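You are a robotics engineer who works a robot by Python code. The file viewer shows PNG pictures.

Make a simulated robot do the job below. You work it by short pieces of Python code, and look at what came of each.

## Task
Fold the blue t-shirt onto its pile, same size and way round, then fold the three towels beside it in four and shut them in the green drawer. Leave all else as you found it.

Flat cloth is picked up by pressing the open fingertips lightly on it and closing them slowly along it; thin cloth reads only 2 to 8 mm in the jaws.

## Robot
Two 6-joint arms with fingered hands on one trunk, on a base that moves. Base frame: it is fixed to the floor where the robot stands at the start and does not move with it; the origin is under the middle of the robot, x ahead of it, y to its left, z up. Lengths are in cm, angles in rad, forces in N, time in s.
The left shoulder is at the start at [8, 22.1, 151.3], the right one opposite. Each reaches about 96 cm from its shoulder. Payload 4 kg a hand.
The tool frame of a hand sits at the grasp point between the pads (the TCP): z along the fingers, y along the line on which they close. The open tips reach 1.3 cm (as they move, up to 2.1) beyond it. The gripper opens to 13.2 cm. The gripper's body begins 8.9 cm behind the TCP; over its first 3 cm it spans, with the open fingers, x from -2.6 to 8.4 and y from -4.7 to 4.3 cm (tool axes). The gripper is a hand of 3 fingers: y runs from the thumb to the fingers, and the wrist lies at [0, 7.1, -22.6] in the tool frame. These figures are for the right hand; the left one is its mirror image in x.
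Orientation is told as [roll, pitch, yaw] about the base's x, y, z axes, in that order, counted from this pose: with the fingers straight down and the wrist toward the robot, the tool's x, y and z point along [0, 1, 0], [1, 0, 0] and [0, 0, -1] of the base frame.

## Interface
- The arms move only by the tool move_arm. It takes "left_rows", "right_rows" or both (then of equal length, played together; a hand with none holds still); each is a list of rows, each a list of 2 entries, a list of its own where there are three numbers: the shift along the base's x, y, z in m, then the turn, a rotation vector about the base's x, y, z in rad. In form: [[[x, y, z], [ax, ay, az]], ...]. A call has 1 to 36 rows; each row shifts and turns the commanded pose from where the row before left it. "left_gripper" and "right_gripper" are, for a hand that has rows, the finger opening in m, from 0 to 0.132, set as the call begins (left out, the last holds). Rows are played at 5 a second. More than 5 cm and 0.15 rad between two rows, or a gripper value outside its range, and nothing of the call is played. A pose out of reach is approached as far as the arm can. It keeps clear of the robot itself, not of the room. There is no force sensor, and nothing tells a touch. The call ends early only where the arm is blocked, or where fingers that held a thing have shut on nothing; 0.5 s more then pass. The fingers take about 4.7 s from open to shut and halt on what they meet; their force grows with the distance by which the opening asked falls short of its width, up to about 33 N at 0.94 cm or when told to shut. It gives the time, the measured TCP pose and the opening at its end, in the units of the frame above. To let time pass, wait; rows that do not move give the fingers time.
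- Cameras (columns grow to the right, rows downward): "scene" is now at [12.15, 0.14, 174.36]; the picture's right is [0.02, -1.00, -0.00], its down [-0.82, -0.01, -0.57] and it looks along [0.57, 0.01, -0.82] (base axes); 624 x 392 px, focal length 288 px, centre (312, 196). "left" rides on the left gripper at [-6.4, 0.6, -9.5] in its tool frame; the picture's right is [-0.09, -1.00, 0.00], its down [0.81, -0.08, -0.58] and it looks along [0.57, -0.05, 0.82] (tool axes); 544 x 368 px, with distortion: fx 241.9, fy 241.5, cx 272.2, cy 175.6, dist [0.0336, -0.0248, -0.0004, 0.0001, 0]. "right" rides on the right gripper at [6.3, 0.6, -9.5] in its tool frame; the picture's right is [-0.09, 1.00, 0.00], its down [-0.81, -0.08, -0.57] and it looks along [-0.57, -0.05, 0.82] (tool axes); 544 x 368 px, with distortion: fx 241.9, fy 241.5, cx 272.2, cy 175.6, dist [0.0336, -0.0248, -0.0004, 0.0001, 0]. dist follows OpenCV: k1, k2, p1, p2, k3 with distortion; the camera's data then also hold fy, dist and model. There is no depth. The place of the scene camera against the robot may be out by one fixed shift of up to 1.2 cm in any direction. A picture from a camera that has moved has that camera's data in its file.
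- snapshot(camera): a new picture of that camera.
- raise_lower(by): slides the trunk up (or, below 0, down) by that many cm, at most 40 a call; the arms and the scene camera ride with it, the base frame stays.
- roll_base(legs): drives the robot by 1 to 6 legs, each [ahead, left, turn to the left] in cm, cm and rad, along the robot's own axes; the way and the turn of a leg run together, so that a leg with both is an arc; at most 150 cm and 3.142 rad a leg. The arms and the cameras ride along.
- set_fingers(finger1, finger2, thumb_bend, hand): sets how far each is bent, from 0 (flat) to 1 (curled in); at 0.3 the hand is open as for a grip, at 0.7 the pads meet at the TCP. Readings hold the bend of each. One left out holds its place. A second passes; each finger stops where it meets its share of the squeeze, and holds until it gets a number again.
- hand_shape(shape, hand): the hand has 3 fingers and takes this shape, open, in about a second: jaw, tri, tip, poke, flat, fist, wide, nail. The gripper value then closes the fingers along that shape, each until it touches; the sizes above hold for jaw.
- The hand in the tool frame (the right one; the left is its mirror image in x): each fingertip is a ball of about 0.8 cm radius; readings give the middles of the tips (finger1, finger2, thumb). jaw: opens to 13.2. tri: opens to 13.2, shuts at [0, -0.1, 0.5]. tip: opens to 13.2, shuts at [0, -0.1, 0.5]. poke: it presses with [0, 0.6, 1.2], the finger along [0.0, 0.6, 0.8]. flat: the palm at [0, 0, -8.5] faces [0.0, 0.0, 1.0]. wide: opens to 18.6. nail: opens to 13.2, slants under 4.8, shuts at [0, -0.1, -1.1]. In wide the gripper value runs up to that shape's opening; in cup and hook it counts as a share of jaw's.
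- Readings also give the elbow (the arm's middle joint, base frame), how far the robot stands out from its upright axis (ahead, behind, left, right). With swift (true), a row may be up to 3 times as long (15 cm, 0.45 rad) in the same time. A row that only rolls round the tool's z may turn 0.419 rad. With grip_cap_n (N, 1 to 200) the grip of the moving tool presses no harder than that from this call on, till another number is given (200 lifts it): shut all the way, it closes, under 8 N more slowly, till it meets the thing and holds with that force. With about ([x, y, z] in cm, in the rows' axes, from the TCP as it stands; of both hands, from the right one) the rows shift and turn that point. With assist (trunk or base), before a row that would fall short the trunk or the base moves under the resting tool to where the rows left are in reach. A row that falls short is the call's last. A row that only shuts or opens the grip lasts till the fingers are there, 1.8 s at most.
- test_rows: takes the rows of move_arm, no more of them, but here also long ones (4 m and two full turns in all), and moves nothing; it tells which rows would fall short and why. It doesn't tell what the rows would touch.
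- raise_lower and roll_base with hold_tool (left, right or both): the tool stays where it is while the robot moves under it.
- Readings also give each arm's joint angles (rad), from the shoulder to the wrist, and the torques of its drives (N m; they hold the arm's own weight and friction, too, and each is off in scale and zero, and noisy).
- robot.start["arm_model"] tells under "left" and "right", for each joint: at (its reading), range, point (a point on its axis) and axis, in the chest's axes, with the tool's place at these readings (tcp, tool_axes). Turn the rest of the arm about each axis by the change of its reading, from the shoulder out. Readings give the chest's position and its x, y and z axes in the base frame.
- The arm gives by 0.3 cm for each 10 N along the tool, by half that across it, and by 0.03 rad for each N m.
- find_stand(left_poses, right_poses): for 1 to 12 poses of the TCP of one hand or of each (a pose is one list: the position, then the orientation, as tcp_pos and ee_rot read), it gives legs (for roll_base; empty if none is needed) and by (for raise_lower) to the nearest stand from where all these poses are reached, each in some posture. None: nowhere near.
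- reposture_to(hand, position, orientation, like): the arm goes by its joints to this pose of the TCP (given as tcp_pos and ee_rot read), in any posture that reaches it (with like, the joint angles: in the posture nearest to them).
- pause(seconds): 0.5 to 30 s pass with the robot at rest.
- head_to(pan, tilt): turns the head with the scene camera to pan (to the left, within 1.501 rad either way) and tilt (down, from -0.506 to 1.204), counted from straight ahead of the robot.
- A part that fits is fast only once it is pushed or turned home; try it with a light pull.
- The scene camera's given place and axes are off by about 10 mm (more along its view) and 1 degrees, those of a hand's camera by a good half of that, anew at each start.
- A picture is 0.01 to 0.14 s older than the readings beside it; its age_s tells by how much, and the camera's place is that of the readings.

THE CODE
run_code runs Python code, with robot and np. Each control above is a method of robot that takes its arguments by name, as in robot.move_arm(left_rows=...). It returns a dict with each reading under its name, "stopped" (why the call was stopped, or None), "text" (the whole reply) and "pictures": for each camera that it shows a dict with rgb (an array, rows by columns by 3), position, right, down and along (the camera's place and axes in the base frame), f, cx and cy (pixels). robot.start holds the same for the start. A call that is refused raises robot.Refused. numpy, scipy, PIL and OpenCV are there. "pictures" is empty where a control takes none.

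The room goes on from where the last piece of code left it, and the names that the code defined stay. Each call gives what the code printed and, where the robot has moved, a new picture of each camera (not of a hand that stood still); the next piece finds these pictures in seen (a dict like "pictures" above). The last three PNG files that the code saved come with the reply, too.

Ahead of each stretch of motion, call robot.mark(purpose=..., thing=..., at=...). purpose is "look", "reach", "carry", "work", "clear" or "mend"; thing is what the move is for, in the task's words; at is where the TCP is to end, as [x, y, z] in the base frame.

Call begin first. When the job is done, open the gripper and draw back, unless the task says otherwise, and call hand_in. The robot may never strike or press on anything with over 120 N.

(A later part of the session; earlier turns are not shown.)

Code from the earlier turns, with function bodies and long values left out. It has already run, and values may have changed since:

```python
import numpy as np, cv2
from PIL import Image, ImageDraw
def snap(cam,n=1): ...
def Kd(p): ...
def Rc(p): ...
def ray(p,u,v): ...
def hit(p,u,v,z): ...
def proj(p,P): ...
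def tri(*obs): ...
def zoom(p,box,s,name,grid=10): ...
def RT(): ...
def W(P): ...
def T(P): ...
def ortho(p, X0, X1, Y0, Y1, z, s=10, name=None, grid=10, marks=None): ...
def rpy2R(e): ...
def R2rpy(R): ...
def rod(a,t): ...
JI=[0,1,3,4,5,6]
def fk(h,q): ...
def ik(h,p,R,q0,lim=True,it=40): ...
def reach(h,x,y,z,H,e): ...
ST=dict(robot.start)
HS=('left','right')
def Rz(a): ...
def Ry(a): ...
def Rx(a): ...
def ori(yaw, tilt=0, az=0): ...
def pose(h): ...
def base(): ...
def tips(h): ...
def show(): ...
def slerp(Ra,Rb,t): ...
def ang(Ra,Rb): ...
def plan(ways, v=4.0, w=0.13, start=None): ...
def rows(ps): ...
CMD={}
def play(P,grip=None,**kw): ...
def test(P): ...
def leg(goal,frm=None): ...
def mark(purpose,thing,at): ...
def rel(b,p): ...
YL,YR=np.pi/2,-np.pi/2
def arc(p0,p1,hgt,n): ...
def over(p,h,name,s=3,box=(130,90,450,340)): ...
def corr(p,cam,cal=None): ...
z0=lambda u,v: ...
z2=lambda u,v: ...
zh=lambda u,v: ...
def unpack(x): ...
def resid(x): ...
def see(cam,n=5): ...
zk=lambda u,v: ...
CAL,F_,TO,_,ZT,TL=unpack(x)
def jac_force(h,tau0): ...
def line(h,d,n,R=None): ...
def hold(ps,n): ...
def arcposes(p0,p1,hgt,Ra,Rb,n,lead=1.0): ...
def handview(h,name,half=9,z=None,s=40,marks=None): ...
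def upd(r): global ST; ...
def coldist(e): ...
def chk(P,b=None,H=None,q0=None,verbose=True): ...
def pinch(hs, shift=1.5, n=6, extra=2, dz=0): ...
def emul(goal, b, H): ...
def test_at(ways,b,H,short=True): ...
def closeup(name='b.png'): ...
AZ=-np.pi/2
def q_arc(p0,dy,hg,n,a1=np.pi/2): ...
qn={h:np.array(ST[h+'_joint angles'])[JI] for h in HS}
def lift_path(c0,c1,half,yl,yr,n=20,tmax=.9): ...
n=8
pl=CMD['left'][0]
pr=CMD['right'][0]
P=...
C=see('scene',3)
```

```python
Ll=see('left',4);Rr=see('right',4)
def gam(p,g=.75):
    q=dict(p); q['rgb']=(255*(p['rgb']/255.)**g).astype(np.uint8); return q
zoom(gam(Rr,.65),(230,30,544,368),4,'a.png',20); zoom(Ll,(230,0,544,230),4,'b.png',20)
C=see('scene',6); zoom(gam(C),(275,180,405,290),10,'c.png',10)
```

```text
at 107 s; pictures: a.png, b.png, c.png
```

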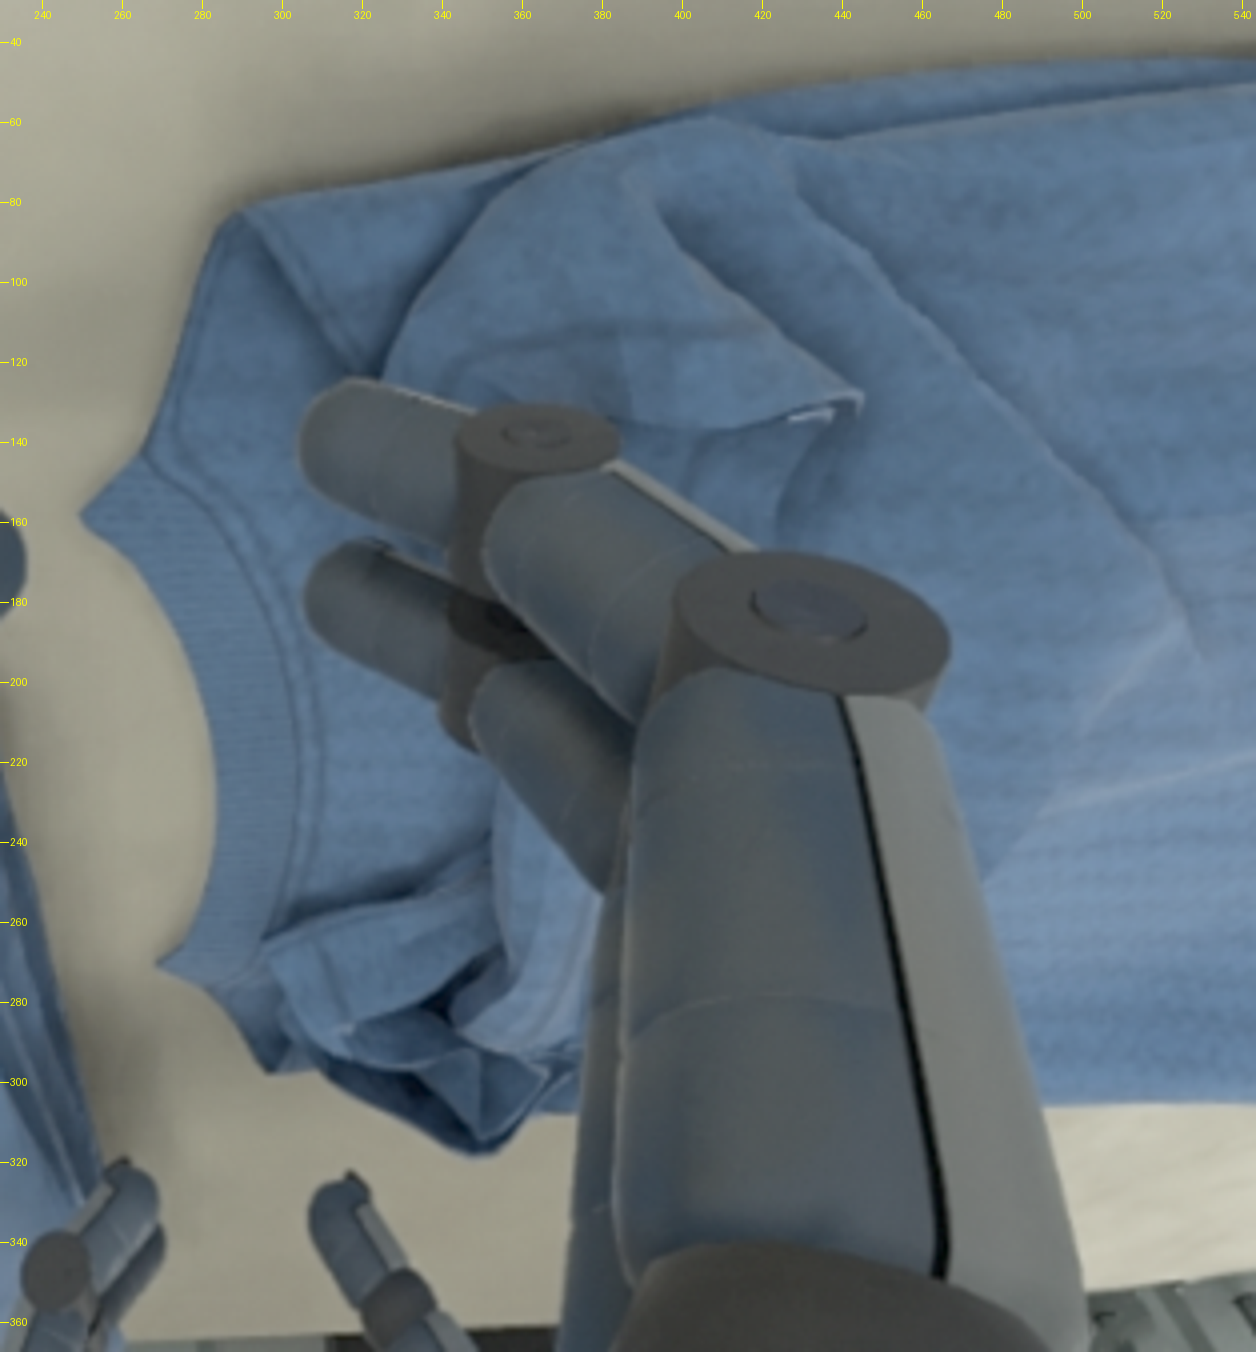

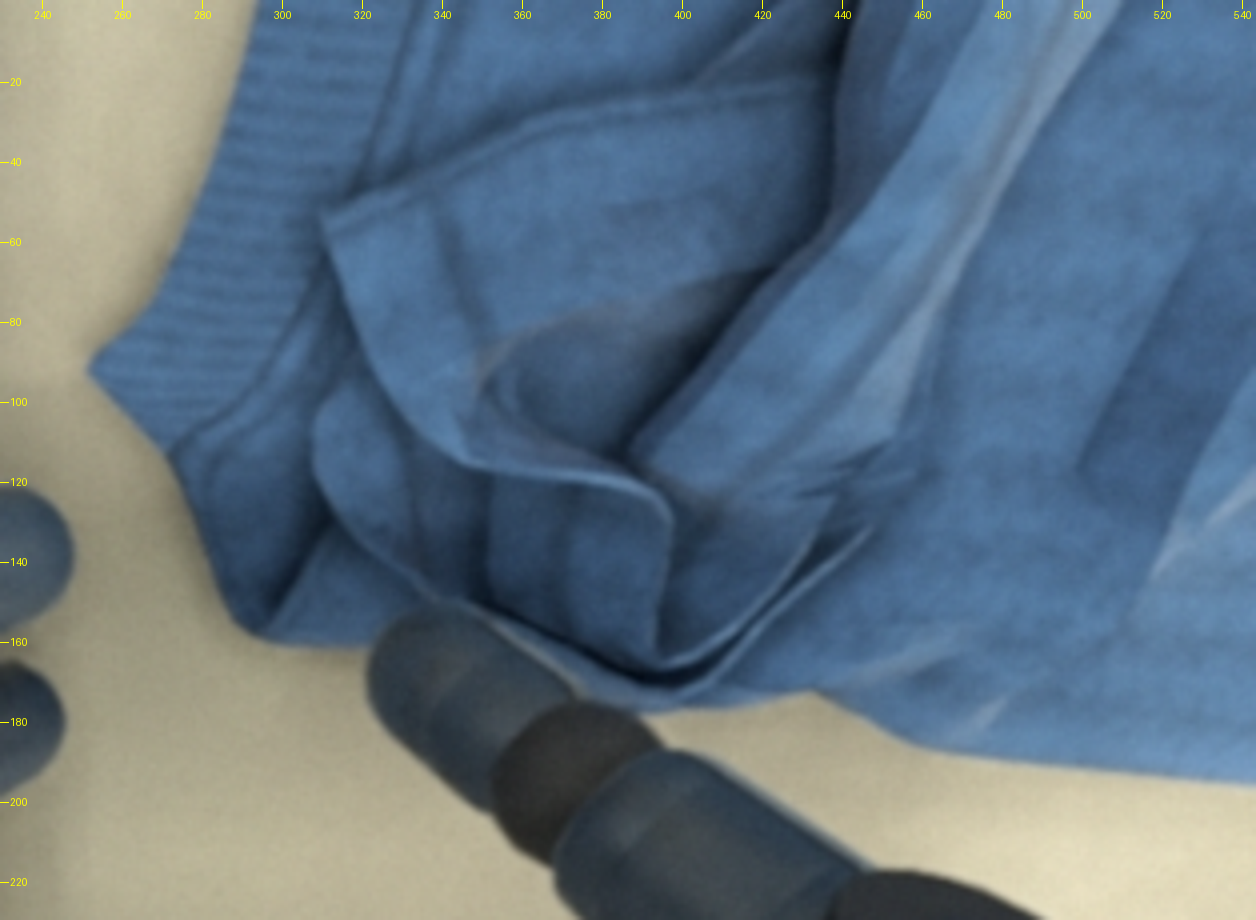

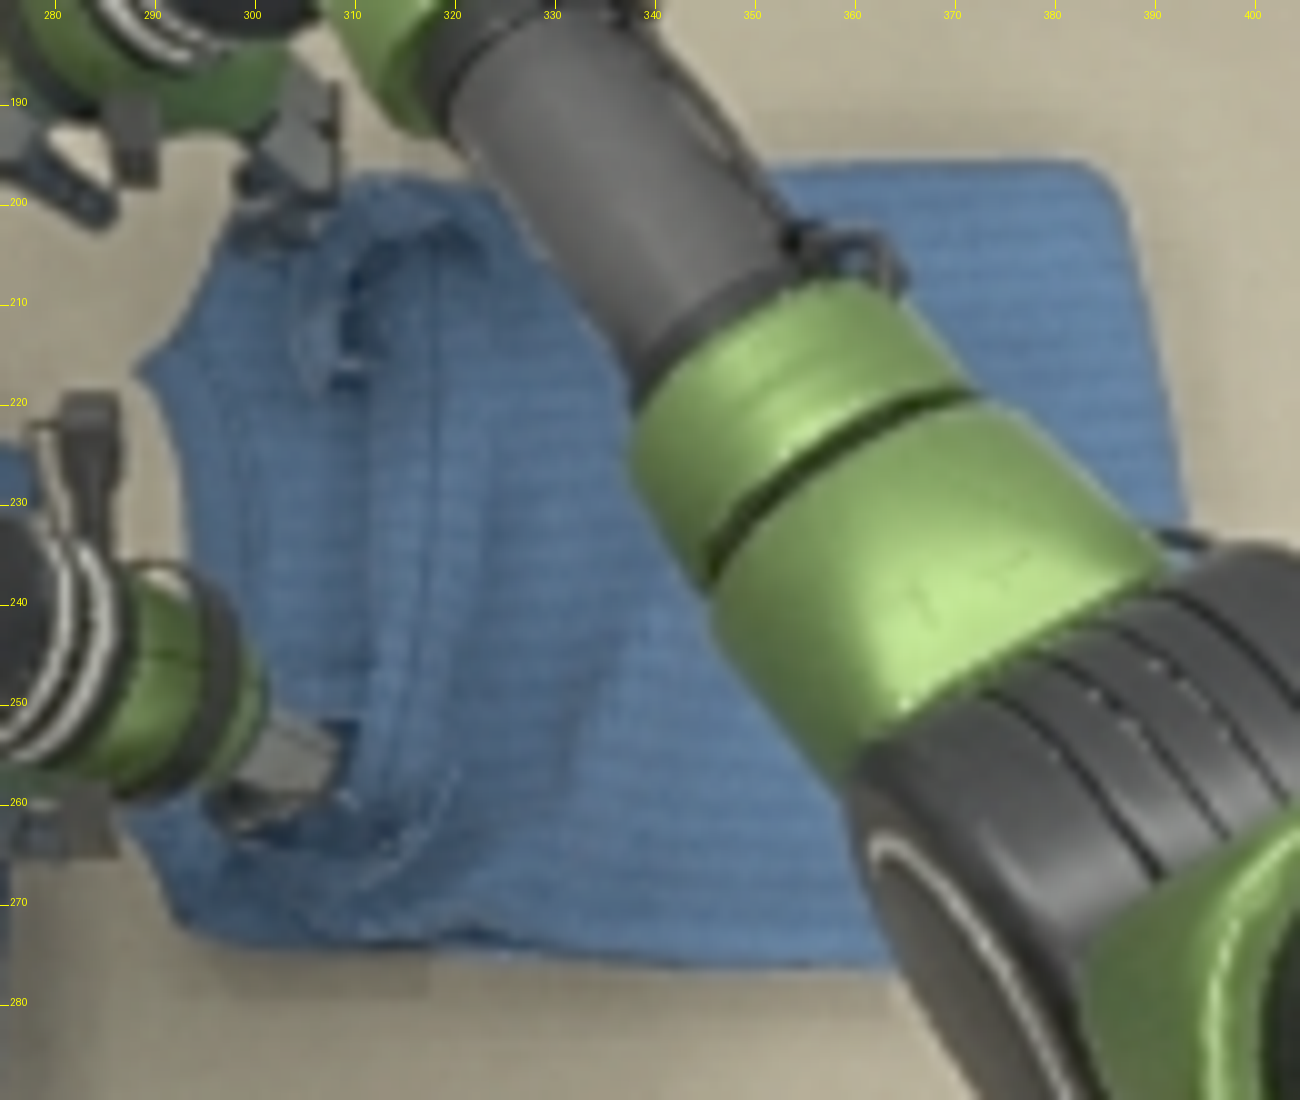

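```python
mark('work','blue t-shirt',[31.5,-66,82.4])
P=plan({'left':[([31.3,-69.5,86.5],ori(YL)),([31.3,-71.2,82.4],ori(YL))],'right':[([45.3,-70.5,86.5],ori(YR)),([45.3,-72.2,82.4],ori(YR))]},v=[3,1.2])
chk(P); test(P)
tau0={h:np.array(ST[h+'_joint torques']) for h in HS}
play(P,{'left':1.4,'right':1.4}); show()
for h in HS: print(jac_force(h,tau0[h]))
closeup()
```

```text
left err 0.00 margin 0.62 (j5) maxstep 0.08 elbow z 114 col 12.7 bad [] q end [-0.59 -0.08  1.48  0.66 -1.07  1.93]
  right err 0.00 margin 0.68 (j5) maxstep 0.08 elbow z 116 col 23.3 bad [] q end [-0.23  0.19  1.16  0.72 -1.25  1.61]
every row is in reach
left fingertips at the last pose, as now bent (base frame): [[105.5, -47.2, 81.9], [103.1, -46.8, 81.9], [103.5, -52.1, 82.0]]
right fingertips at the last pose, as now bent (base frame): [[118.4, -55.2, 81.9], [116.0, -54.9, 81.9], [118.0, -49.9, 82.0]]
left [ 31.26 -71.26  82.44] rpy [-0.   -0.    1.57] w 1.32 q [-0.59 -0.08  1.49  0.65 -1.07  1.94]
right [ 45.28 -72.15  82.51] rpy [ 0.    0.   -1.57] w 1.34 q [-0.24  0.18  1.18  0.72 -1.25  1.62]
base [ -4.85 -67.43   0.  ] H 152.16 t 109.4
[-6.87  6.59  9.19]
[2.42 1.44 5.03]
at 109 s; pictures: scene, right, left, b.png
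```

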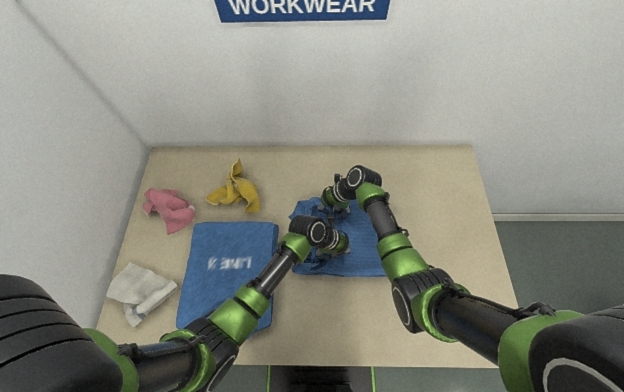

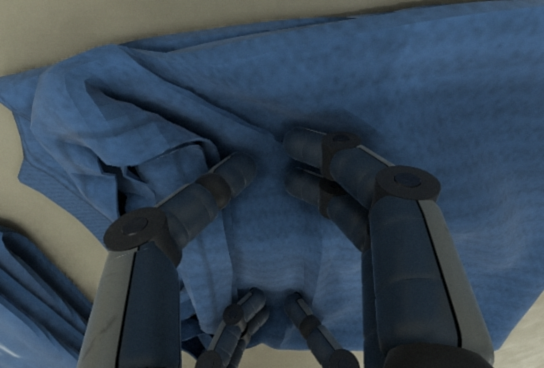

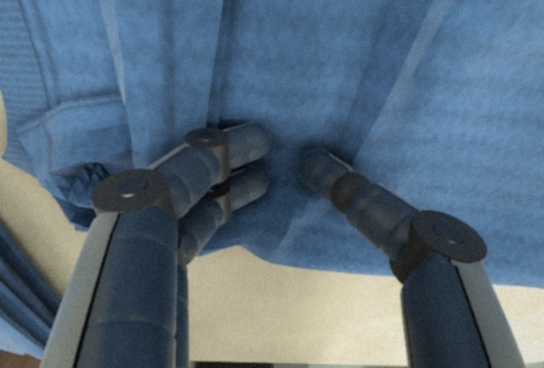

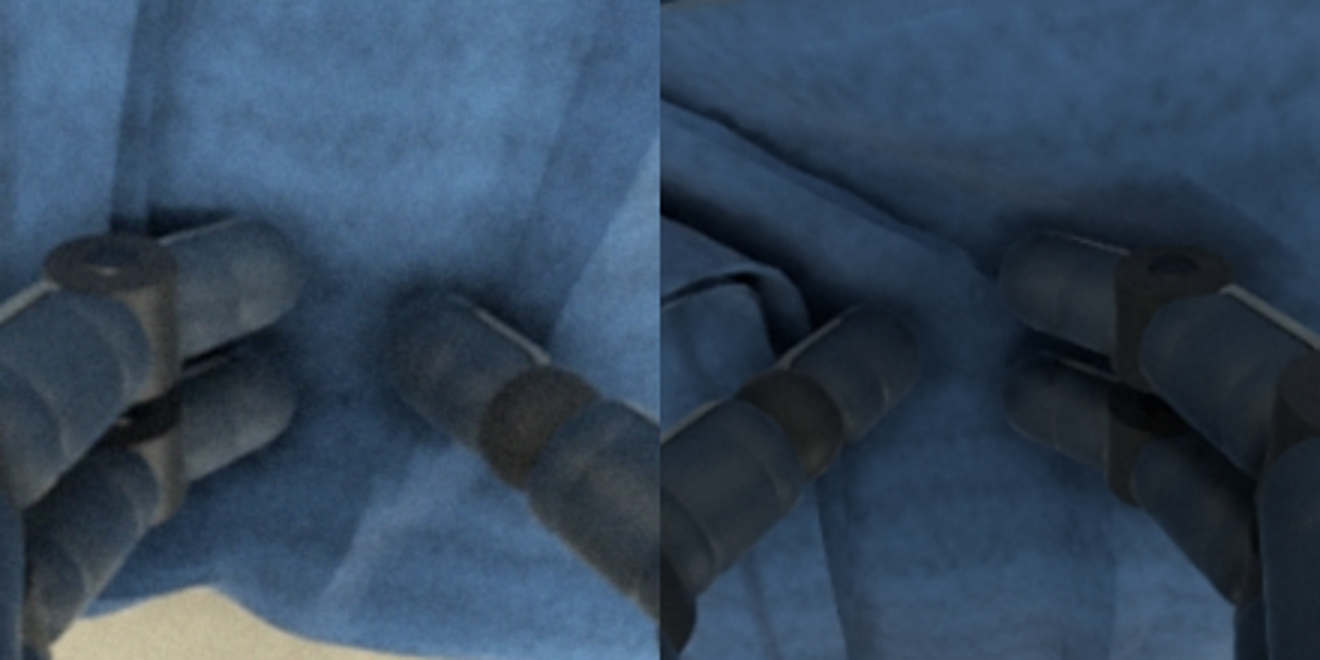

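```python
play({h:line(h,[0,4.8,0],18) for h in HS},{'left':11,'right':11}); show(); closeup('c.png')
play({h:line(h,[0,2,4.5],3) for h in HS})
Ll=see('left',2);Rr=see('right',2)
Image.fromarray(np.hstack([Ll['rgb'],gam(Rr,.7)['rgb']])).resize((1632,552),Image.BICUBIC).save('b.png')
C=see('scene',3); ortho(gam(C),15,65,-102,-45,ZT+1,20,'a.png',5)
```

```text
left [ 31.19 -66.62  82.39] rpy [-0.   -0.    1.57] w 9.77 q [-0.47 -0.15  1.55  0.68 -1.14  1.83]
right [ 45.27 -67.53  82.46] rpy [ 0.   -0.   -1.57] w 9.89 q [-0.34  0.23  1.12  0.71 -1.18  1.69]
base [ -4.85 -67.43   0.  ] H 152.15 t 113.7
at 115 s; pictures: scene, right, left, c.png, b.png, a.png
```

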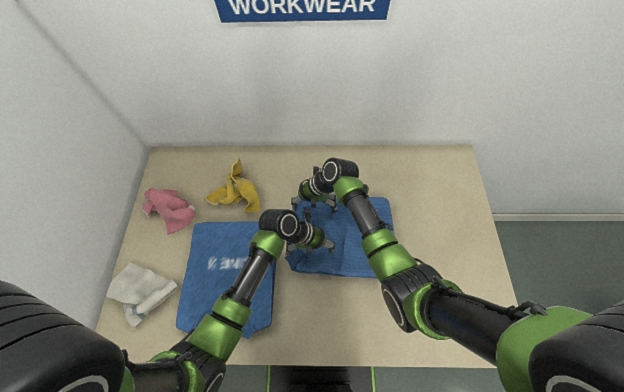

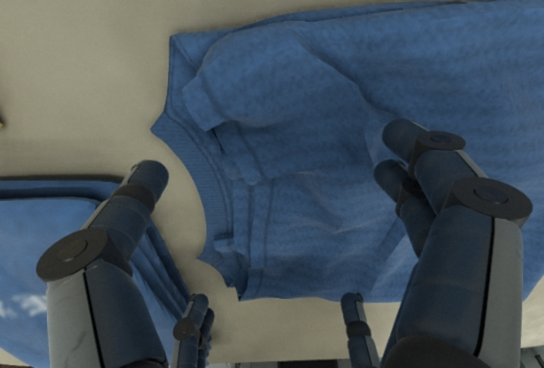

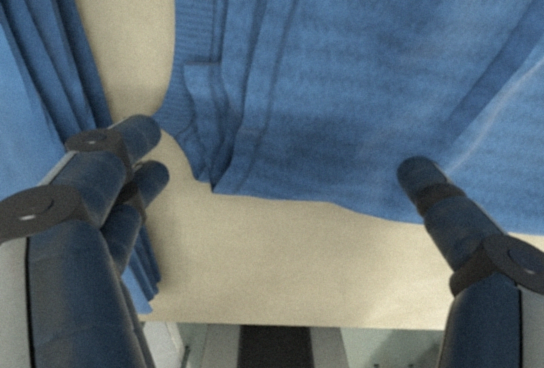

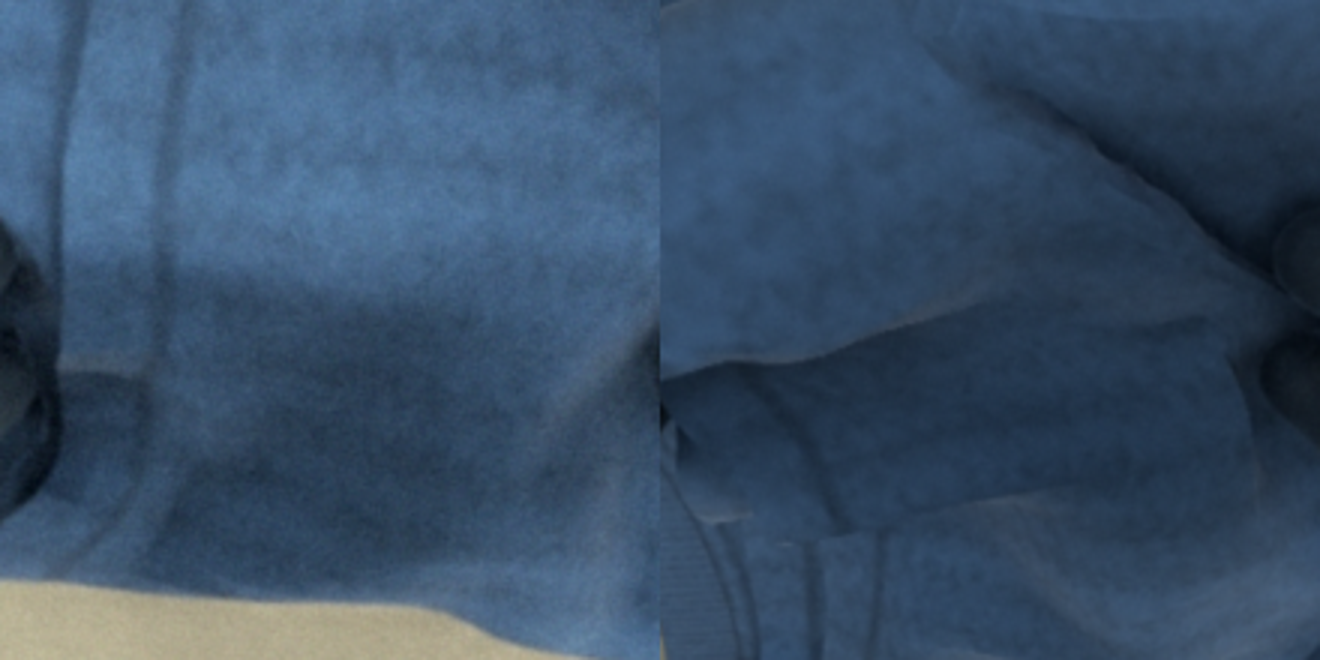

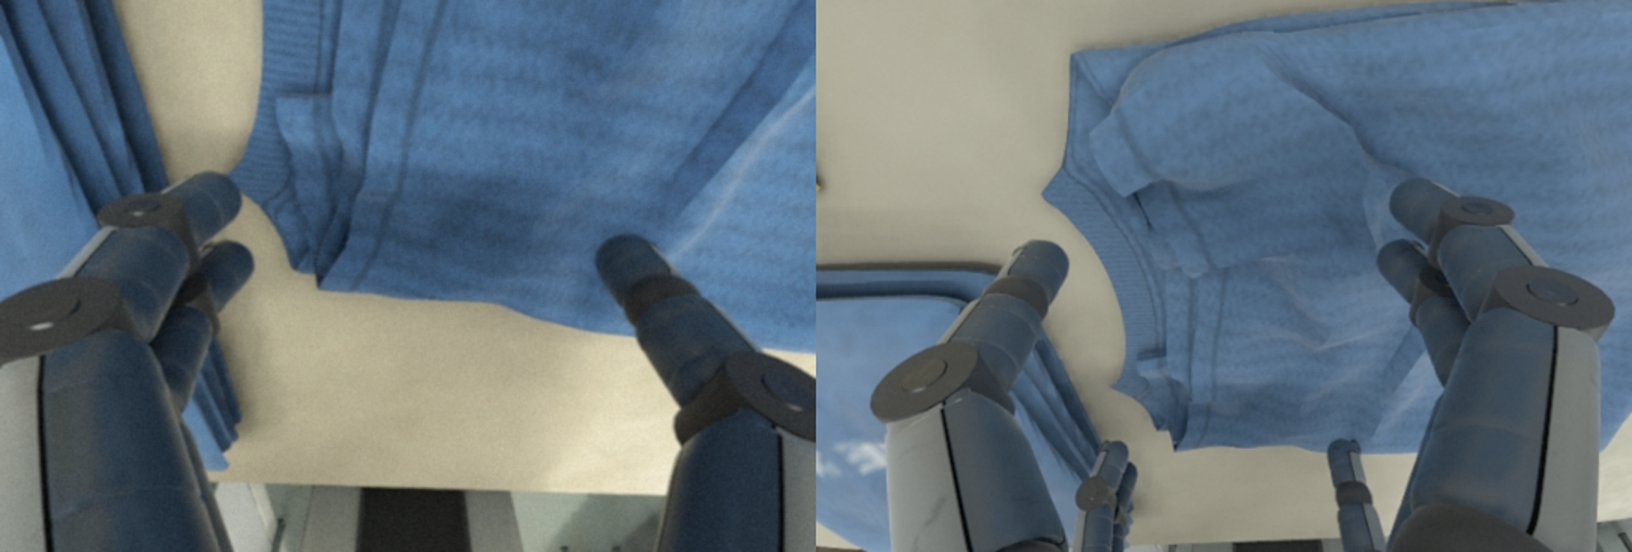

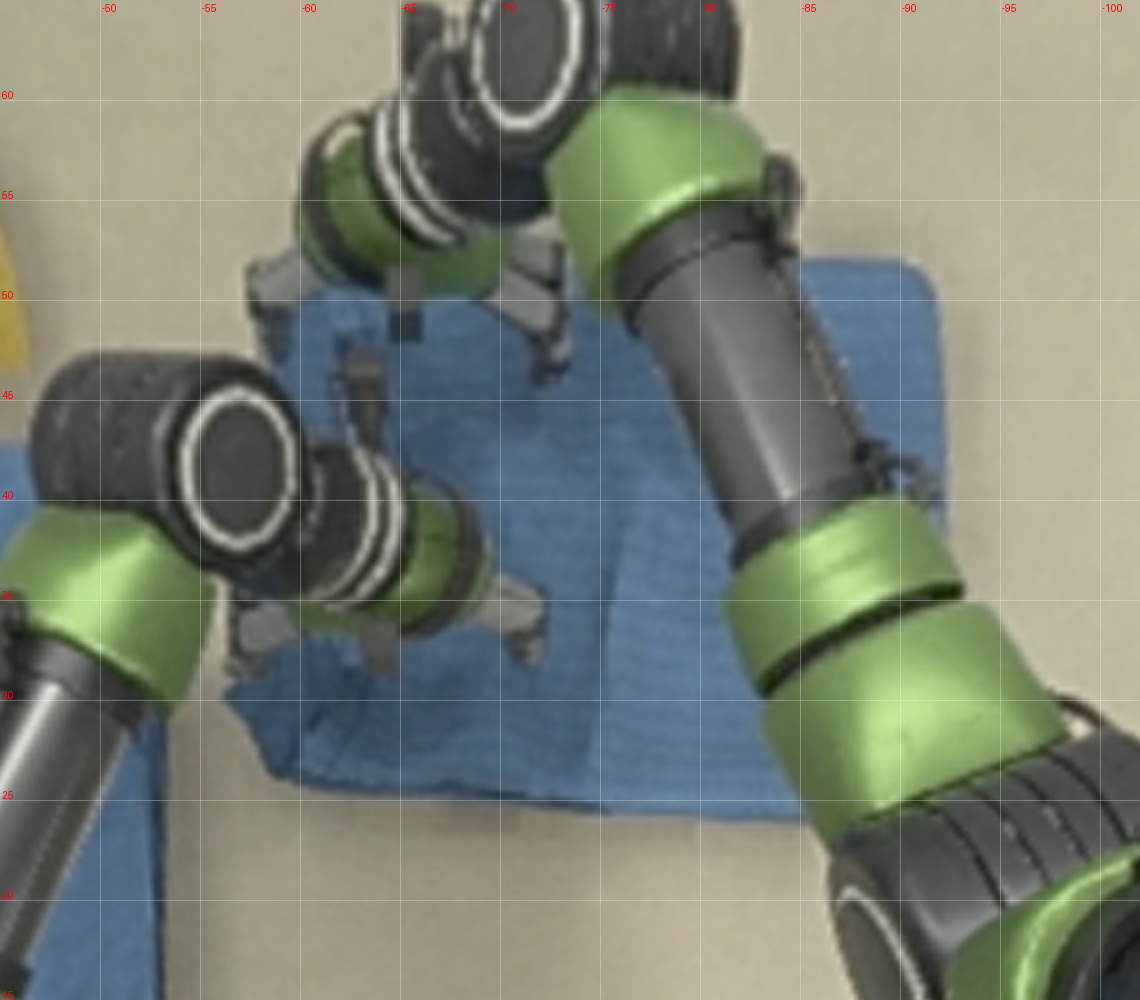

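```python
ortho(Ll,20,42,-74,-52,ZT+.8,35,'a.png',2); ortho(gam(Rr,.7),33,55,-74,-52,ZT+.8,35,'b.png',2)
qn={h:np.array(ST[h+'_joint angles'])[JI] for h in HS}
def sm(t,a,b): 
    s=np.clip((t-a)/(b-a),0,1); return s*s*(3-2*s)
def lift_path(c0,c1,half,n=24,tmax=1.35,ya=.25,tb=1.0,ta=0.05,bow=0,lean=0):
    P={'left':[],'right':[]}
    for i in range(n+1):
        t=i/n; c=np.array(c0,float)+(np.array(c1,float)-c0)*np.array([t,t,t])+np.array([0,-bow*np.sin(np.pi*t),0]); a=-np.pi/2*sm(t,ya,1); tl=tmax*np.clip((t-ta)/(tb-ta),0,1)
        for h,sg in (('left',-1),('right',1)): P[h].append((c+Rz(a)@np.array([sg*half,0,0]),Ry(-lean*np.sin(np.pi*t))@Rz(a)@ori(YL,tl,np.pi/2)))
    return P
q0={'left':qn['left'],'right':[-.6,.4,1,-.8,-1.6,-.5]}
for b in ([-4.85,-67.4,0],):
  for H in (152,158.5):
    for kw in (dict(),dict(lean=.4),dict(bow=8,lean=.4),dict(ya=.1,lean=.3,bow=8)):
        print(b,H,kw); chk(lift_path([38,-61.5,82],[50,-70,118.5],9.5,**kw),b,H,q0)
```

```text
[-4.85, -67.4, 0] 152 {}
  left err 0.00 margin 0.02 (j5) maxstep 0.17 elbow z 114 col 13.9 bad [] q end [-0.52 -0.1   2.26 -0.31 -1.58  0.43]
  right err 1.97 margin 0.12 (j5) maxstep 0.24 elbow z 114 col 15.0 bad [0, 1] q end [-0.36 -0.16  2.32 -0.21 -1.54  0.3 ]
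[-4.85, -67.4, 0] 152 {'lean': 0.4}
  left err 0.00 margin 0.30 (j3) maxstep 0.17 elbow z 114 col 13.9 bad [] q end [-0.52 -0.1   2.26 -0.31 -1.58  0.43]
  right err 1.97 margin 0.18 (j3) maxstep 0.47 elbow z 114 col 14.0 bad [0, 1] q end [-0.36 -0.16  2.32 -0.21 -1.54  0.3 ]
[-4.85, -67.4, 0] 152 {'bow': 8, 'lean': 0.4}
  left err 0.00 margin 0.30 (j3) maxstep 0.17 elbow z 114 col 13.9 bad [] q end [-0.52 -0.1   2.26 -0.31 -1.58  0.43]
  right err 1.97 margin 0.24 (j3) maxstep 0.40 elbow z 114 col 12.9 bad [0] q end [-0.36 -0.16  2.32 -0.21 -1.54  0.3 ]
[-4.85, -67.4, 0] 152 {'ya': 0.1, 'lean': 0.3, 'bow': 8}
  left err 0.00 margin 0.30 (j5) maxstep 0.14 elbow z 114 col 13.9 bad [] q end [-0.52 -0.1   2.26 -0.31 -1.58  0.43]
  right err 1.97 margin 0.24 (j3) maxstep 0.44 elbow z 114 col 13.2 bad [0] q end [-0.36 -0.16  2.32 -0.21 -1.54  0.3 ]
[-4.85, -67.4, 0] 158.5 {}
  left err 0.00 margin 0.21 (j5) maxstep 0.16 elbow z 121 col 14.6 bad [] q end [-0.52 -0.17  2.13 -0.31 -1.38  0.49]
  right err 116.34 margin 0.00 (j2) maxstep 3.79 elbow z 121 col 15.1 bad [0, 1, 2, 3, 4, 5, 6, 7, 8, 9, 10, 11, 12, 13, 14, 15, 16, 17, 18, 19, 20, 21, 22, 23, 24] q end [ 0.49  0.32  1.85  0.39 -1.83  3.  ]
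[-4.85, -67.4, 0] 158.5 {'lean': 0.4}
  left err 0.00 margin 0.44 (j3) maxstep 0.17 elbow z 121 col 14.3 bad [] q end [-0.52 -0.17  2.13 -0.31 -1.38  0.49]
  right err 77.05 margin 0.00 (j3) maxstep 3.61 elbow z 121 col 22.5 bad [0, 1, 2, 4, 5, 6, 7, 8, 9, 10, 11, 12, 13, 14, 15, 16, 17, 18, 19, 20, 21, 22, 23, 24] q end [ 0.46  0.14  2.01  0.27 -1.54  3.  ]
[-4.85, -67.4, 0] 158.5 {'bow': 8, 'lean': 0.4}
  left err 0.00 margin 0.44 (j3) maxstep 0.17 elbow z 121 col 14.6 bad [] q end [-0.52 -0.17  2.13 -0.31 -1.38  0.49]
  right err 122.55 margin 0.00 (j2) maxstep 3.63 elbow z 121 col 22.2 bad [0, 1, 2, 3, 4, 5, 6, 7, 8, 9, 10, 11, 12, 13, 14, 15, 16, 17, 18, 19, 20, 21, 22, 23, 24] q end [ 0.46  0.14  2.01  0.27 -1.54  3.  ]
[-4.85, -67.4, 0] 158.5 {'ya': 0.1, 'lean': 0.3, 'bow': 8}
  left err 0.00 margin 0.44 (j3) maxstep 0.14 elbow z 121 col 14.6 bad [] q end [-0.52 -0.17  2.13 -0.31 -1.38  0.49]
  right err 120.19 margin 0.00 (j2) maxstep 3.66 elbow z 121 col 22.8 bad [0, 1, 2, 3, 4, 5, 6, 7, 8, 9, 10, 11, 12, 13, 14, 15, 16, 17, 18, 19, 20, 21, 22, 23, 24] q end [ 0.47  0.13  2.    0.28 -1.54  3.  ]
at 115 s; pictures: a.png, b.png
```

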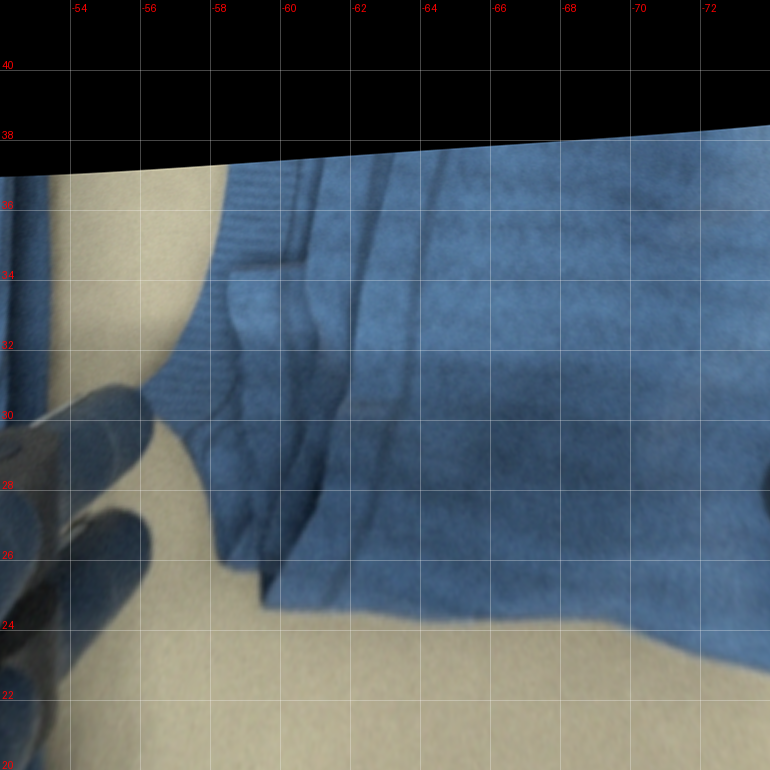

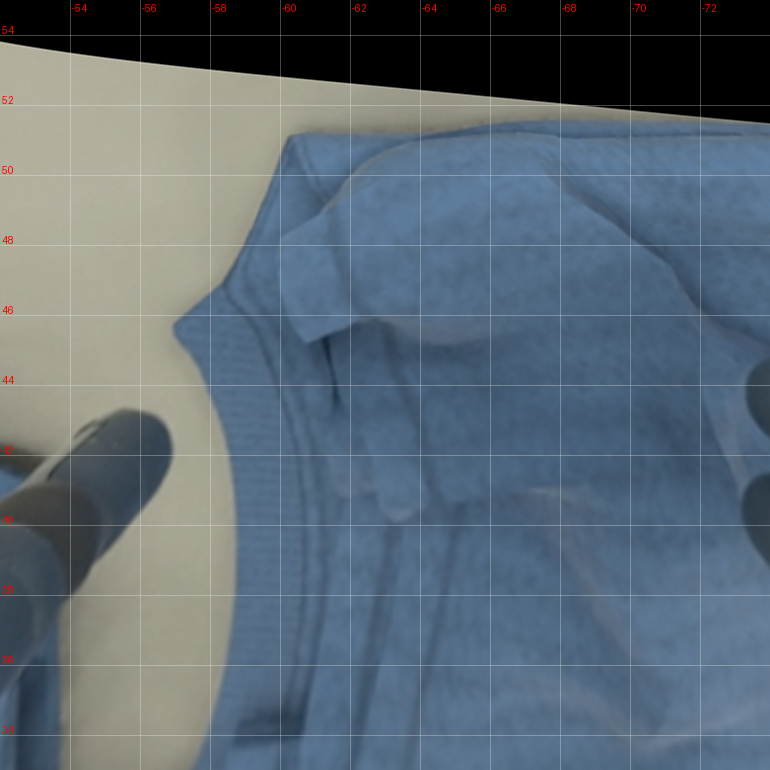

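```python
bb=[-5,-62,0]
spin={'left':[([29.5,-63,87],ori(YL)),([28.5,-62,86],ori(YL)),([28.3,-61.2,84.5],ori(YL)),([28.3,-61.2,81.9],ori(YL))],'right':[([48,-64,87],ori(-.3,.35)),([48.3,-63,86],ori(.9,.3)),([48.2,-62.2,84.5],ori(YL)),([48.2,-62.2,81.9],ori(YL))]}
r=chk(plan(spin),bb,152.15); q0={h:r[h][0] for h in HS}
for kw in (dict(lean=.2),dict(bow=5,lean=.2)):
    chk(lift_path([38.2,-62.5,82],[50,-64,118.5],10,**kw),bb,152.15,q0)
LP=lift_path([38.2,-62.5,82],[50,-64,118.5],10,n=12,bow=5,lean=.2)
test_at({h:spin[h]+LP[h][1:] for h in HS},bb,152.15)
```

```text
left err 0.01 margin 0.80 (j5) maxstep 0.09 elbow z 114 col 15.0 bad [] q end [-0.51 -0.2   1.58  0.68 -1.1   1.85]
  right err 0.02 margin 0.17 (j5) maxstep 0.30 elbow z 116 col 23.4 bad [] q end [-0.57  0.67  0.37 -0.57 -1.48 -0.82]
  left err 0.00 margin 0.20 (j5) maxstep 0.17 elbow z 114 col 15.2 bad [] q end [-0.49 -0.11  2.27 -0.29 -1.57  0.4 ]
  right err 0.02 margin 0.25 (j3) maxstep 0.20 elbow z 114 col 14.6 bad [] q end [-0.36 -0.16  2.31 -0.22 -1.54  0.3 ]
  left err 0.00 margin 0.18 (j5) maxstep 0.17 elbow z 114 col 15.3 bad [] q end [-0.49 -0.11  2.27 -0.29 -1.57  0.4 ]
  right err 0.02 margin 0.25 (j3) maxstep 0.24 elbow z 115 col 14.2 bad [] q end [-0.36 -0.16  2.31 -0.22 -1.54  0.3 ]
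left hand would fall short: row 7, 8, 9 (row 7: the arm would meet the other arm; short by 2.5 cm and 0.087 rad; another posture of the arm reaches the last pose; with assist the robot looks for a place from which the rows are in reach)
at 115 s; pictures: scene
```

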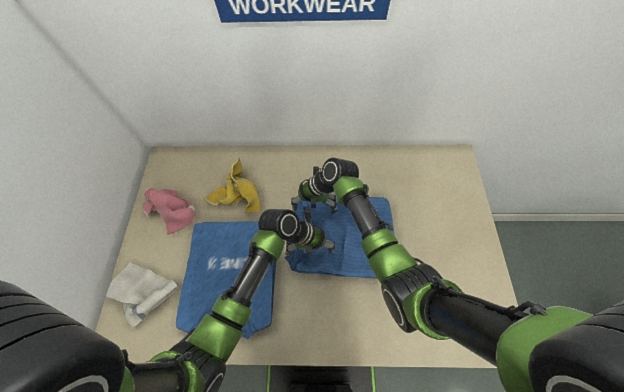

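```python
for kw in (dict(ya=.05,ta=.2,lean=.3),dict(ya=.1,ta=.3,lean=.45,tb=.95),dict(ya=0,ta=.15,lean=.2),dict(ya=.15,ta=.35,lean=.55,tb=.95)):
    print(kw); chk(lift_path([38.2,-62.5,82],[50,-62,118.5],10,**kw),bb,152.15,q0)
    LP=lift_path([38.2,-62.5,82],[50,-62,118.5],10,n=16,**kw)
    test_at({h:spin[h]+LP[h][1:] for h in HS},bb,152.15)
```

```text
{'ya': 0.05, 'ta': 0.2, 'lean': 0.3}
  left err 0.00 margin 0.27 (j3) maxstep 0.13 elbow z 115 col 15.1 bad [] q end [-0.43 -0.14  2.29 -0.25 -1.55  0.35]
  right err 0.02 margin 0.22 (j5) maxstep 0.22 elbow z 114 col 14.8 bad [] q end [-0.43 -0.14  2.29 -0.25 -1.55  0.35]
every row is in reach
{'ya': 0.1, 'ta': 0.3, 'lean': 0.45, 'tb': 0.95}
  left err 0.00 margin 0.27 (j3) maxstep 0.14 elbow z 115 col 14.8 bad [] q end [-0.43 -0.14  2.29 -0.25 -1.55  0.35]
  right err 0.02 margin 0.22 (j5) maxstep 0.26 elbow z 114 col 14.1 bad [] q end [-0.43 -0.14  2.29 -0.25 -1.55  0.35]
every row is in reach
{'ya': 0, 'ta': 0.15, 'lean': 0.2}
  left err 0.00 margin 0.22 (j5) maxstep 0.12 elbow z 115 col 15.0 bad [] q end [-0.43 -0.14  2.29 -0.25 -1.55  0.35]
  right err 0.02 margin 0.18 (j5) maxstep 0.20 elbow z 114 col 15.1 bad [] q end [-0.43 -0.14  2.29 -0.25 -1.55  0.35]
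every row is in reach
{'ya': 0.15, 'ta': 0.35, 'lean': 0.55, 'tb': 0.95}
  left err 0.00 margin 0.27 (j3) maxstep 0.16 elbow z 115 col 14.8 bad [] q end [-0.43 -0.14  2.29 -0.25 -1.55  0.35]
  right err 0.02 margin 0.25 (j5) maxstep 0.28 elbow z 114 col 14.0 bad [] q end [-0.43 -0.14  2.29 -0.25 -1.55  0.35]
every row is in reach
at 115 s; pictures: scene
```

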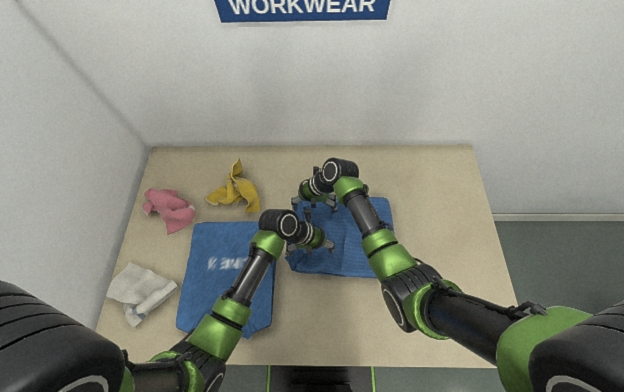

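```python
mark('reach','blue t-shirt',[28.3,-61.4,82])
upd(robot.roll_base(legs=[leg([-5.1,-62.5,0])])); show()
spin={'left':[([29.5,-61,87],ori(YL)),([28.5,-61.3,86],ori(YL)),([28.3,-61.4,84.5],ori(YL))],'right':[([48,-62,87],ori(-.3,.35)),([48.3,-62.5,86],ori(.9,.3)),([48.2,-62.8,84.5],ori(YL))]}
P=plan(spin,w=.148); chk(P); test(P); play(P,{'left':4.2,'right':4.2}); show()
handview('left','a.png',z=ZT+.8);handview('right','b.png',z=ZT+.8);
```

```text
left [ 31.04 -59.88  86.9 ] rpy [-0.   -0.    1.57] w 10.87 q [-0.41 -0.19  1.73  0.66 -1.28  1.86]
right [ 45.09 -60.88  86.86] rpy [ 0.    0.   -1.57] w 10.87 q [-0.38  0.21  1.27  0.68 -1.25  1.81]
base [ -5.34 -62.83   0.  ] H 152.15 t 116.8
  left err 0.00 margin 0.72 (j5) maxstep 0.01 elbow z 115 col 14.8 bad [] q end [-0.49 -0.22  1.67  0.66 -1.17  1.88]
  right err 0.01 margin 0.18 (j5) maxstep 0.14 elbow z 116 col 24.2 bad [] q end [-0.57  0.57  0.64 -0.57 -1.62 -0.91]
every row is in reach
left fingertips at the last pose, as now bent (base frame): [[104.8, -33.2, 84.0], [102.4, -32.8, 84.0], [101.5, -45.5, 84.1]]
right fingertips at the last pose, as now bent (base frame): [[121.8, -37.2, 84.1], [124.1, -37.7, 84.0], [120.9, -49.9, 84.1]]
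left [ 28.36 -61.31  84.52] rpy [-0.   -0.    1.57] w 4.25 q [-0.5  -0.23  1.69  0.66 -1.17  1.89]
right [ 48.17 -62.65  84.57] rpy [ 0.   -0.    1.57] w 4.13 q [-0.57  0.55  0.69 -0.57 -1.65 -0.92]
base [ -5.34 -62.82   0.  ] H 152.15 t 121.9
at 122 s; pictures: scene, right, left, a.png, b.png
```

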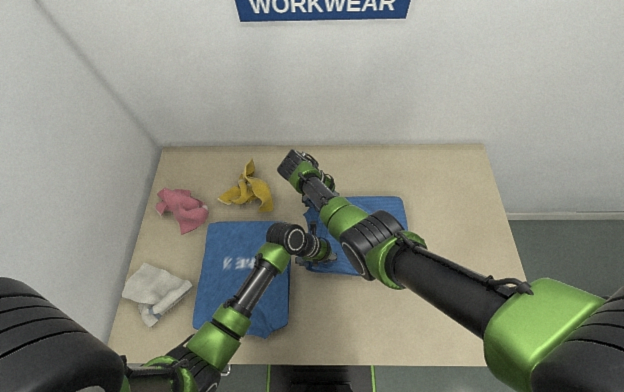

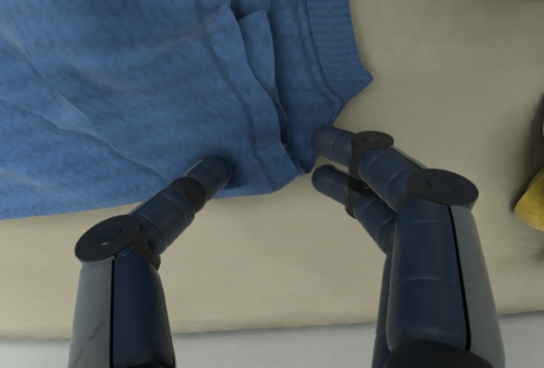

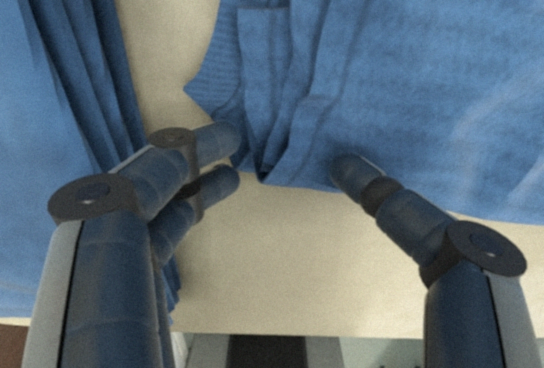

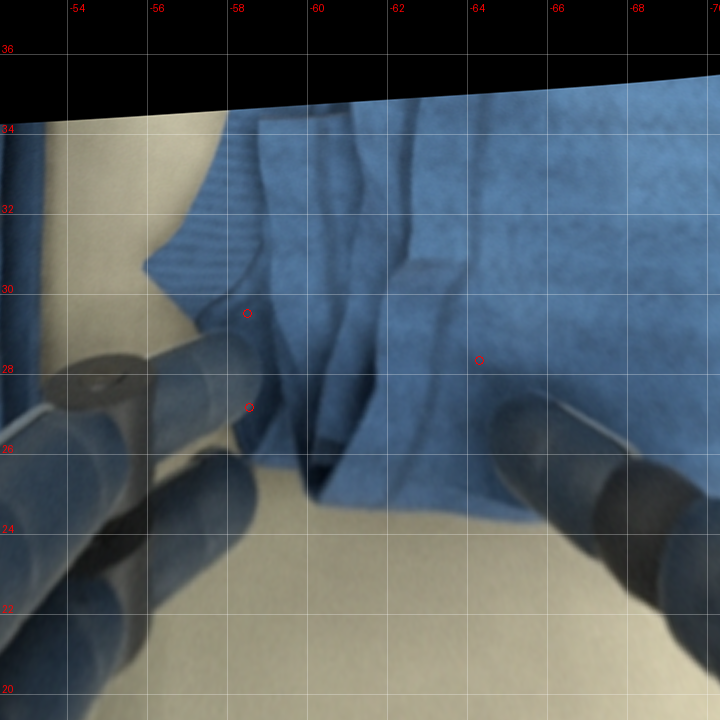

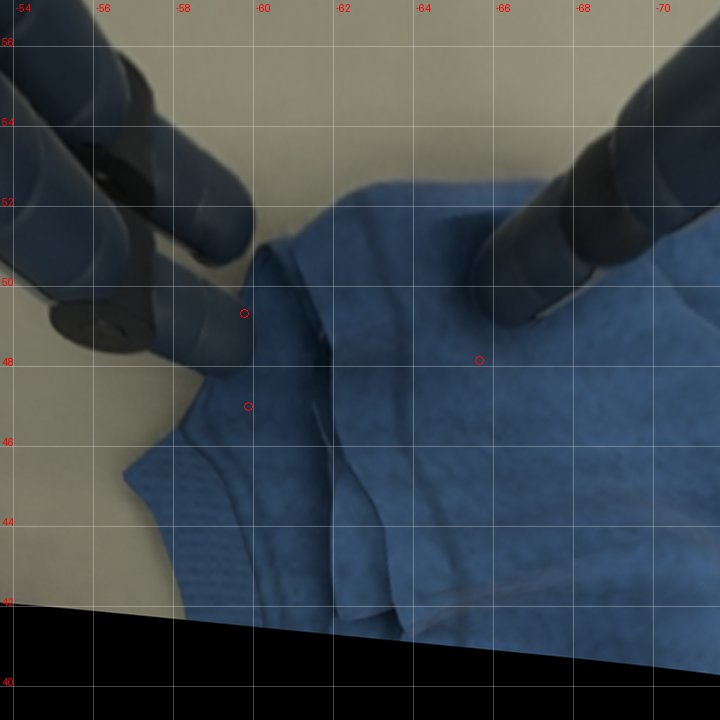

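```python
tau0={h:np.array(ST[h+'_joint torques']) for h in HS}
Rg=ori(YL,.05,AZ)
P=plan({'left':[([28.4,-61.6,81.5],Rg)],'right':[([48.1,-63.0,81.5],Rg)]},v=.8); chk(P); play(P)
for h in HS: print(pose(h)[0],tips(h)[:,2],jac_force(h,tau0[h]))
P={h:hold(line(h,[0,-1.9,.1],9,ori(YL)),2) for h in HS}; play(P,{h:0 for h in HS}); show(); closeup()
```

```text
left err 0.02 margin 0.83 (j5) maxstep 0.03 elbow z 115 col 14.8 bad [] q end [-0.46 -0.2   1.56  0.75 -1.1   1.76]
  right err 0.97 margin 0.00 (j3) maxstep 0.21 elbow z 123 col 32.2 bad [3, 4] q end [-0.58  0.83  0.03 -0.61 -1.36 -0.7 ]
  !! right hand out of reach, approached as far as the arm can: row 4 (row 4: the arm is stretched; short by 0.7 cm and 0.017 rad)
[ 28.42 -61.61  81.85] [81.12 81.16 81.7 ] [-2.23 -1.14  9.35]
[ 48.09 -62.86  82.21] [81.54 81.63 81.91] [ 2.45  0.38 -2.45]
left [ 28.51 -63.61  81.9 ] rpy [-0.    0.01  1.57] w 1.1 q [-0.55 -0.18  1.56  0.68 -1.07  1.88]
right [ 48.08 -64.8   82.35] rpy [ 0.   -0.01  1.57] w 0.05 q [-0.54  0.54  0.64 -0.58 -1.57 -0.91]
base [ -5.34 -62.83   0.  ] H 152.15 t 126.8
at 127 s; pictures: scene, right, left, b.png
```

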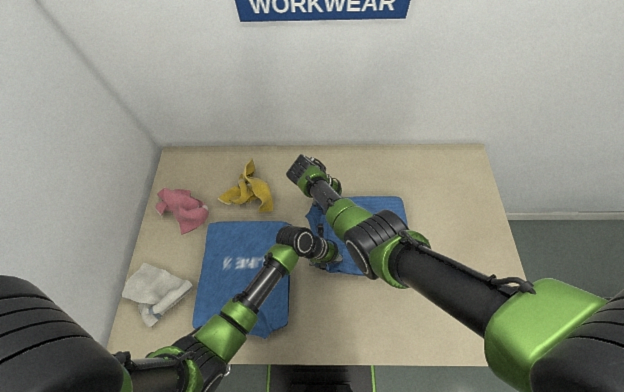

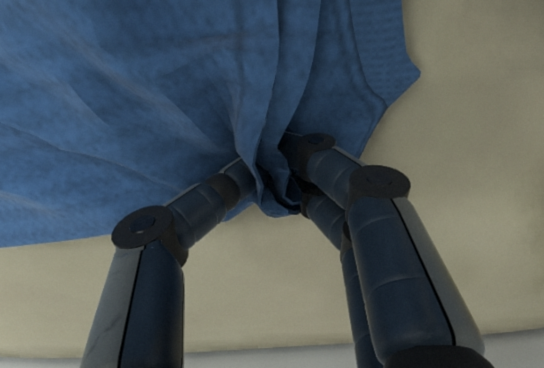

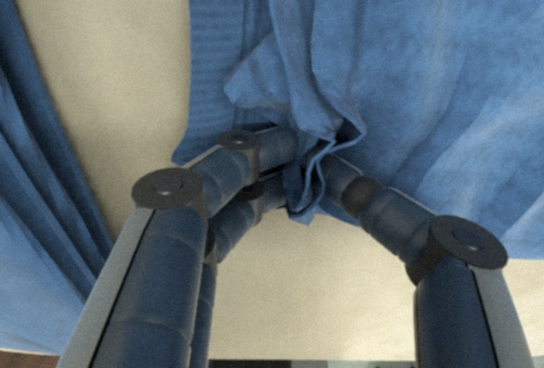

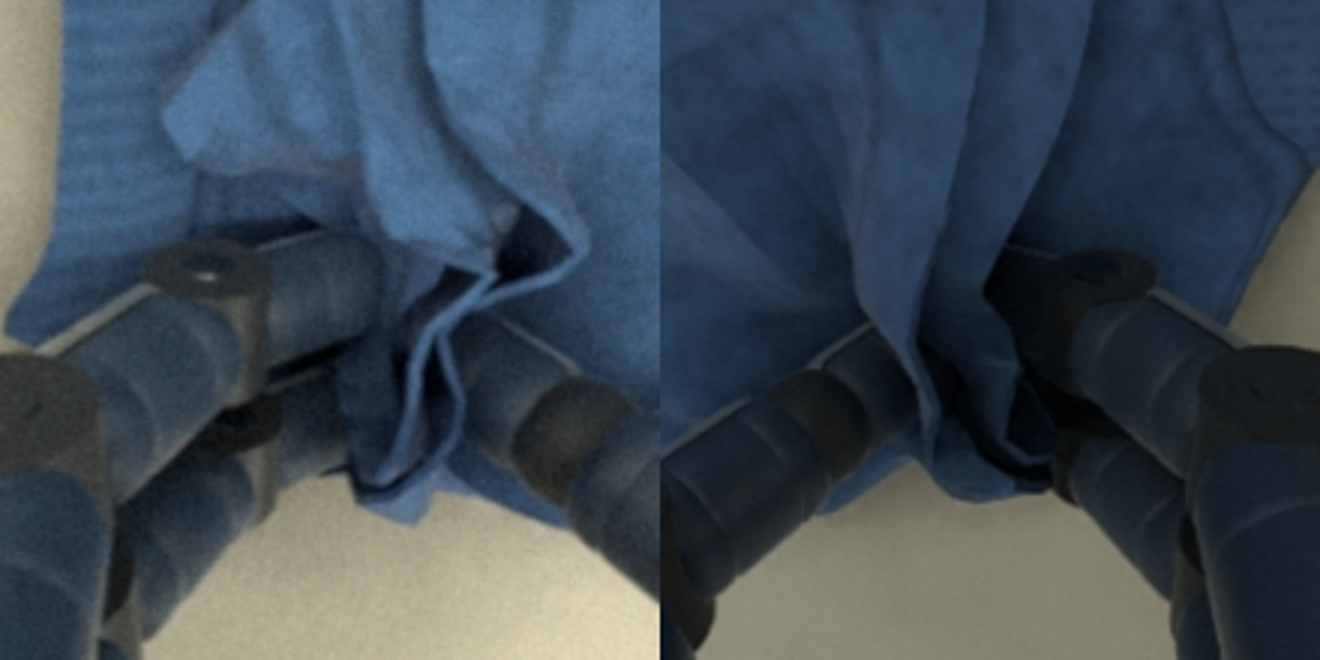

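```python
mark('mend','blue t-shirt',[48.1,-64.9,81.8])
upd(robot.raise_lower(by=-3,hold_tool='both')); show()
P=plan({'right':[([48.1,-62.9,82.6],Rg)]},v=.25); play(P,{'right':4.2})
tau0={h:np.array(ST[h+'_joint torques']) for h in HS}
P=plan({'right':[([48.1,-63.0,81.45],Rg)]},v=.5); r=chk(P); assert r['right'][1]<.1; play(P); show()
print(tips('right')[:,2],jac_force('right',tau0['right'])); handview('right','b.png',z=ZT+.6);
```

```text
left [ 28.49 -63.6   81.88] rpy [-0.    0.01  1.57] w 1.1 q [-0.55 -0.2   1.67  0.65 -1.14  1.94]
right [ 48.08 -64.82  82.37] rpy [-0.   -0.01  1.57] w 0.05 q [-0.53  0.47  0.85 -0.58 -1.69 -0.99]
base [ -5.34 -62.82   0.  ] H 149.13 t 128.3
  right err 0.02 margin 0.33 (j5) maxstep 0.03 elbow z 120 col 32.4 bad [] q end [-0.58  0.61  0.55 -0.6  -1.63 -0.88]
left [ 28.48 -63.6   81.88] rpy [-0.    0.01  1.57] w 1.1 q [-0.55 -0.2   1.67  0.65 -1.14  1.94]
right [ 48.14 -62.94  81.78] rpy [0.   0.06 1.57] w 4.3 q [-0.59  0.59  0.6  -0.61 -1.66 -0.89]
base [ -5.34 -62.82   0.  ] H 149.15 t 132.0
[81.09 81.09 81.55] [-1.51  0.54 10.41]
at 132 s; pictures: scene, right, b.png
```

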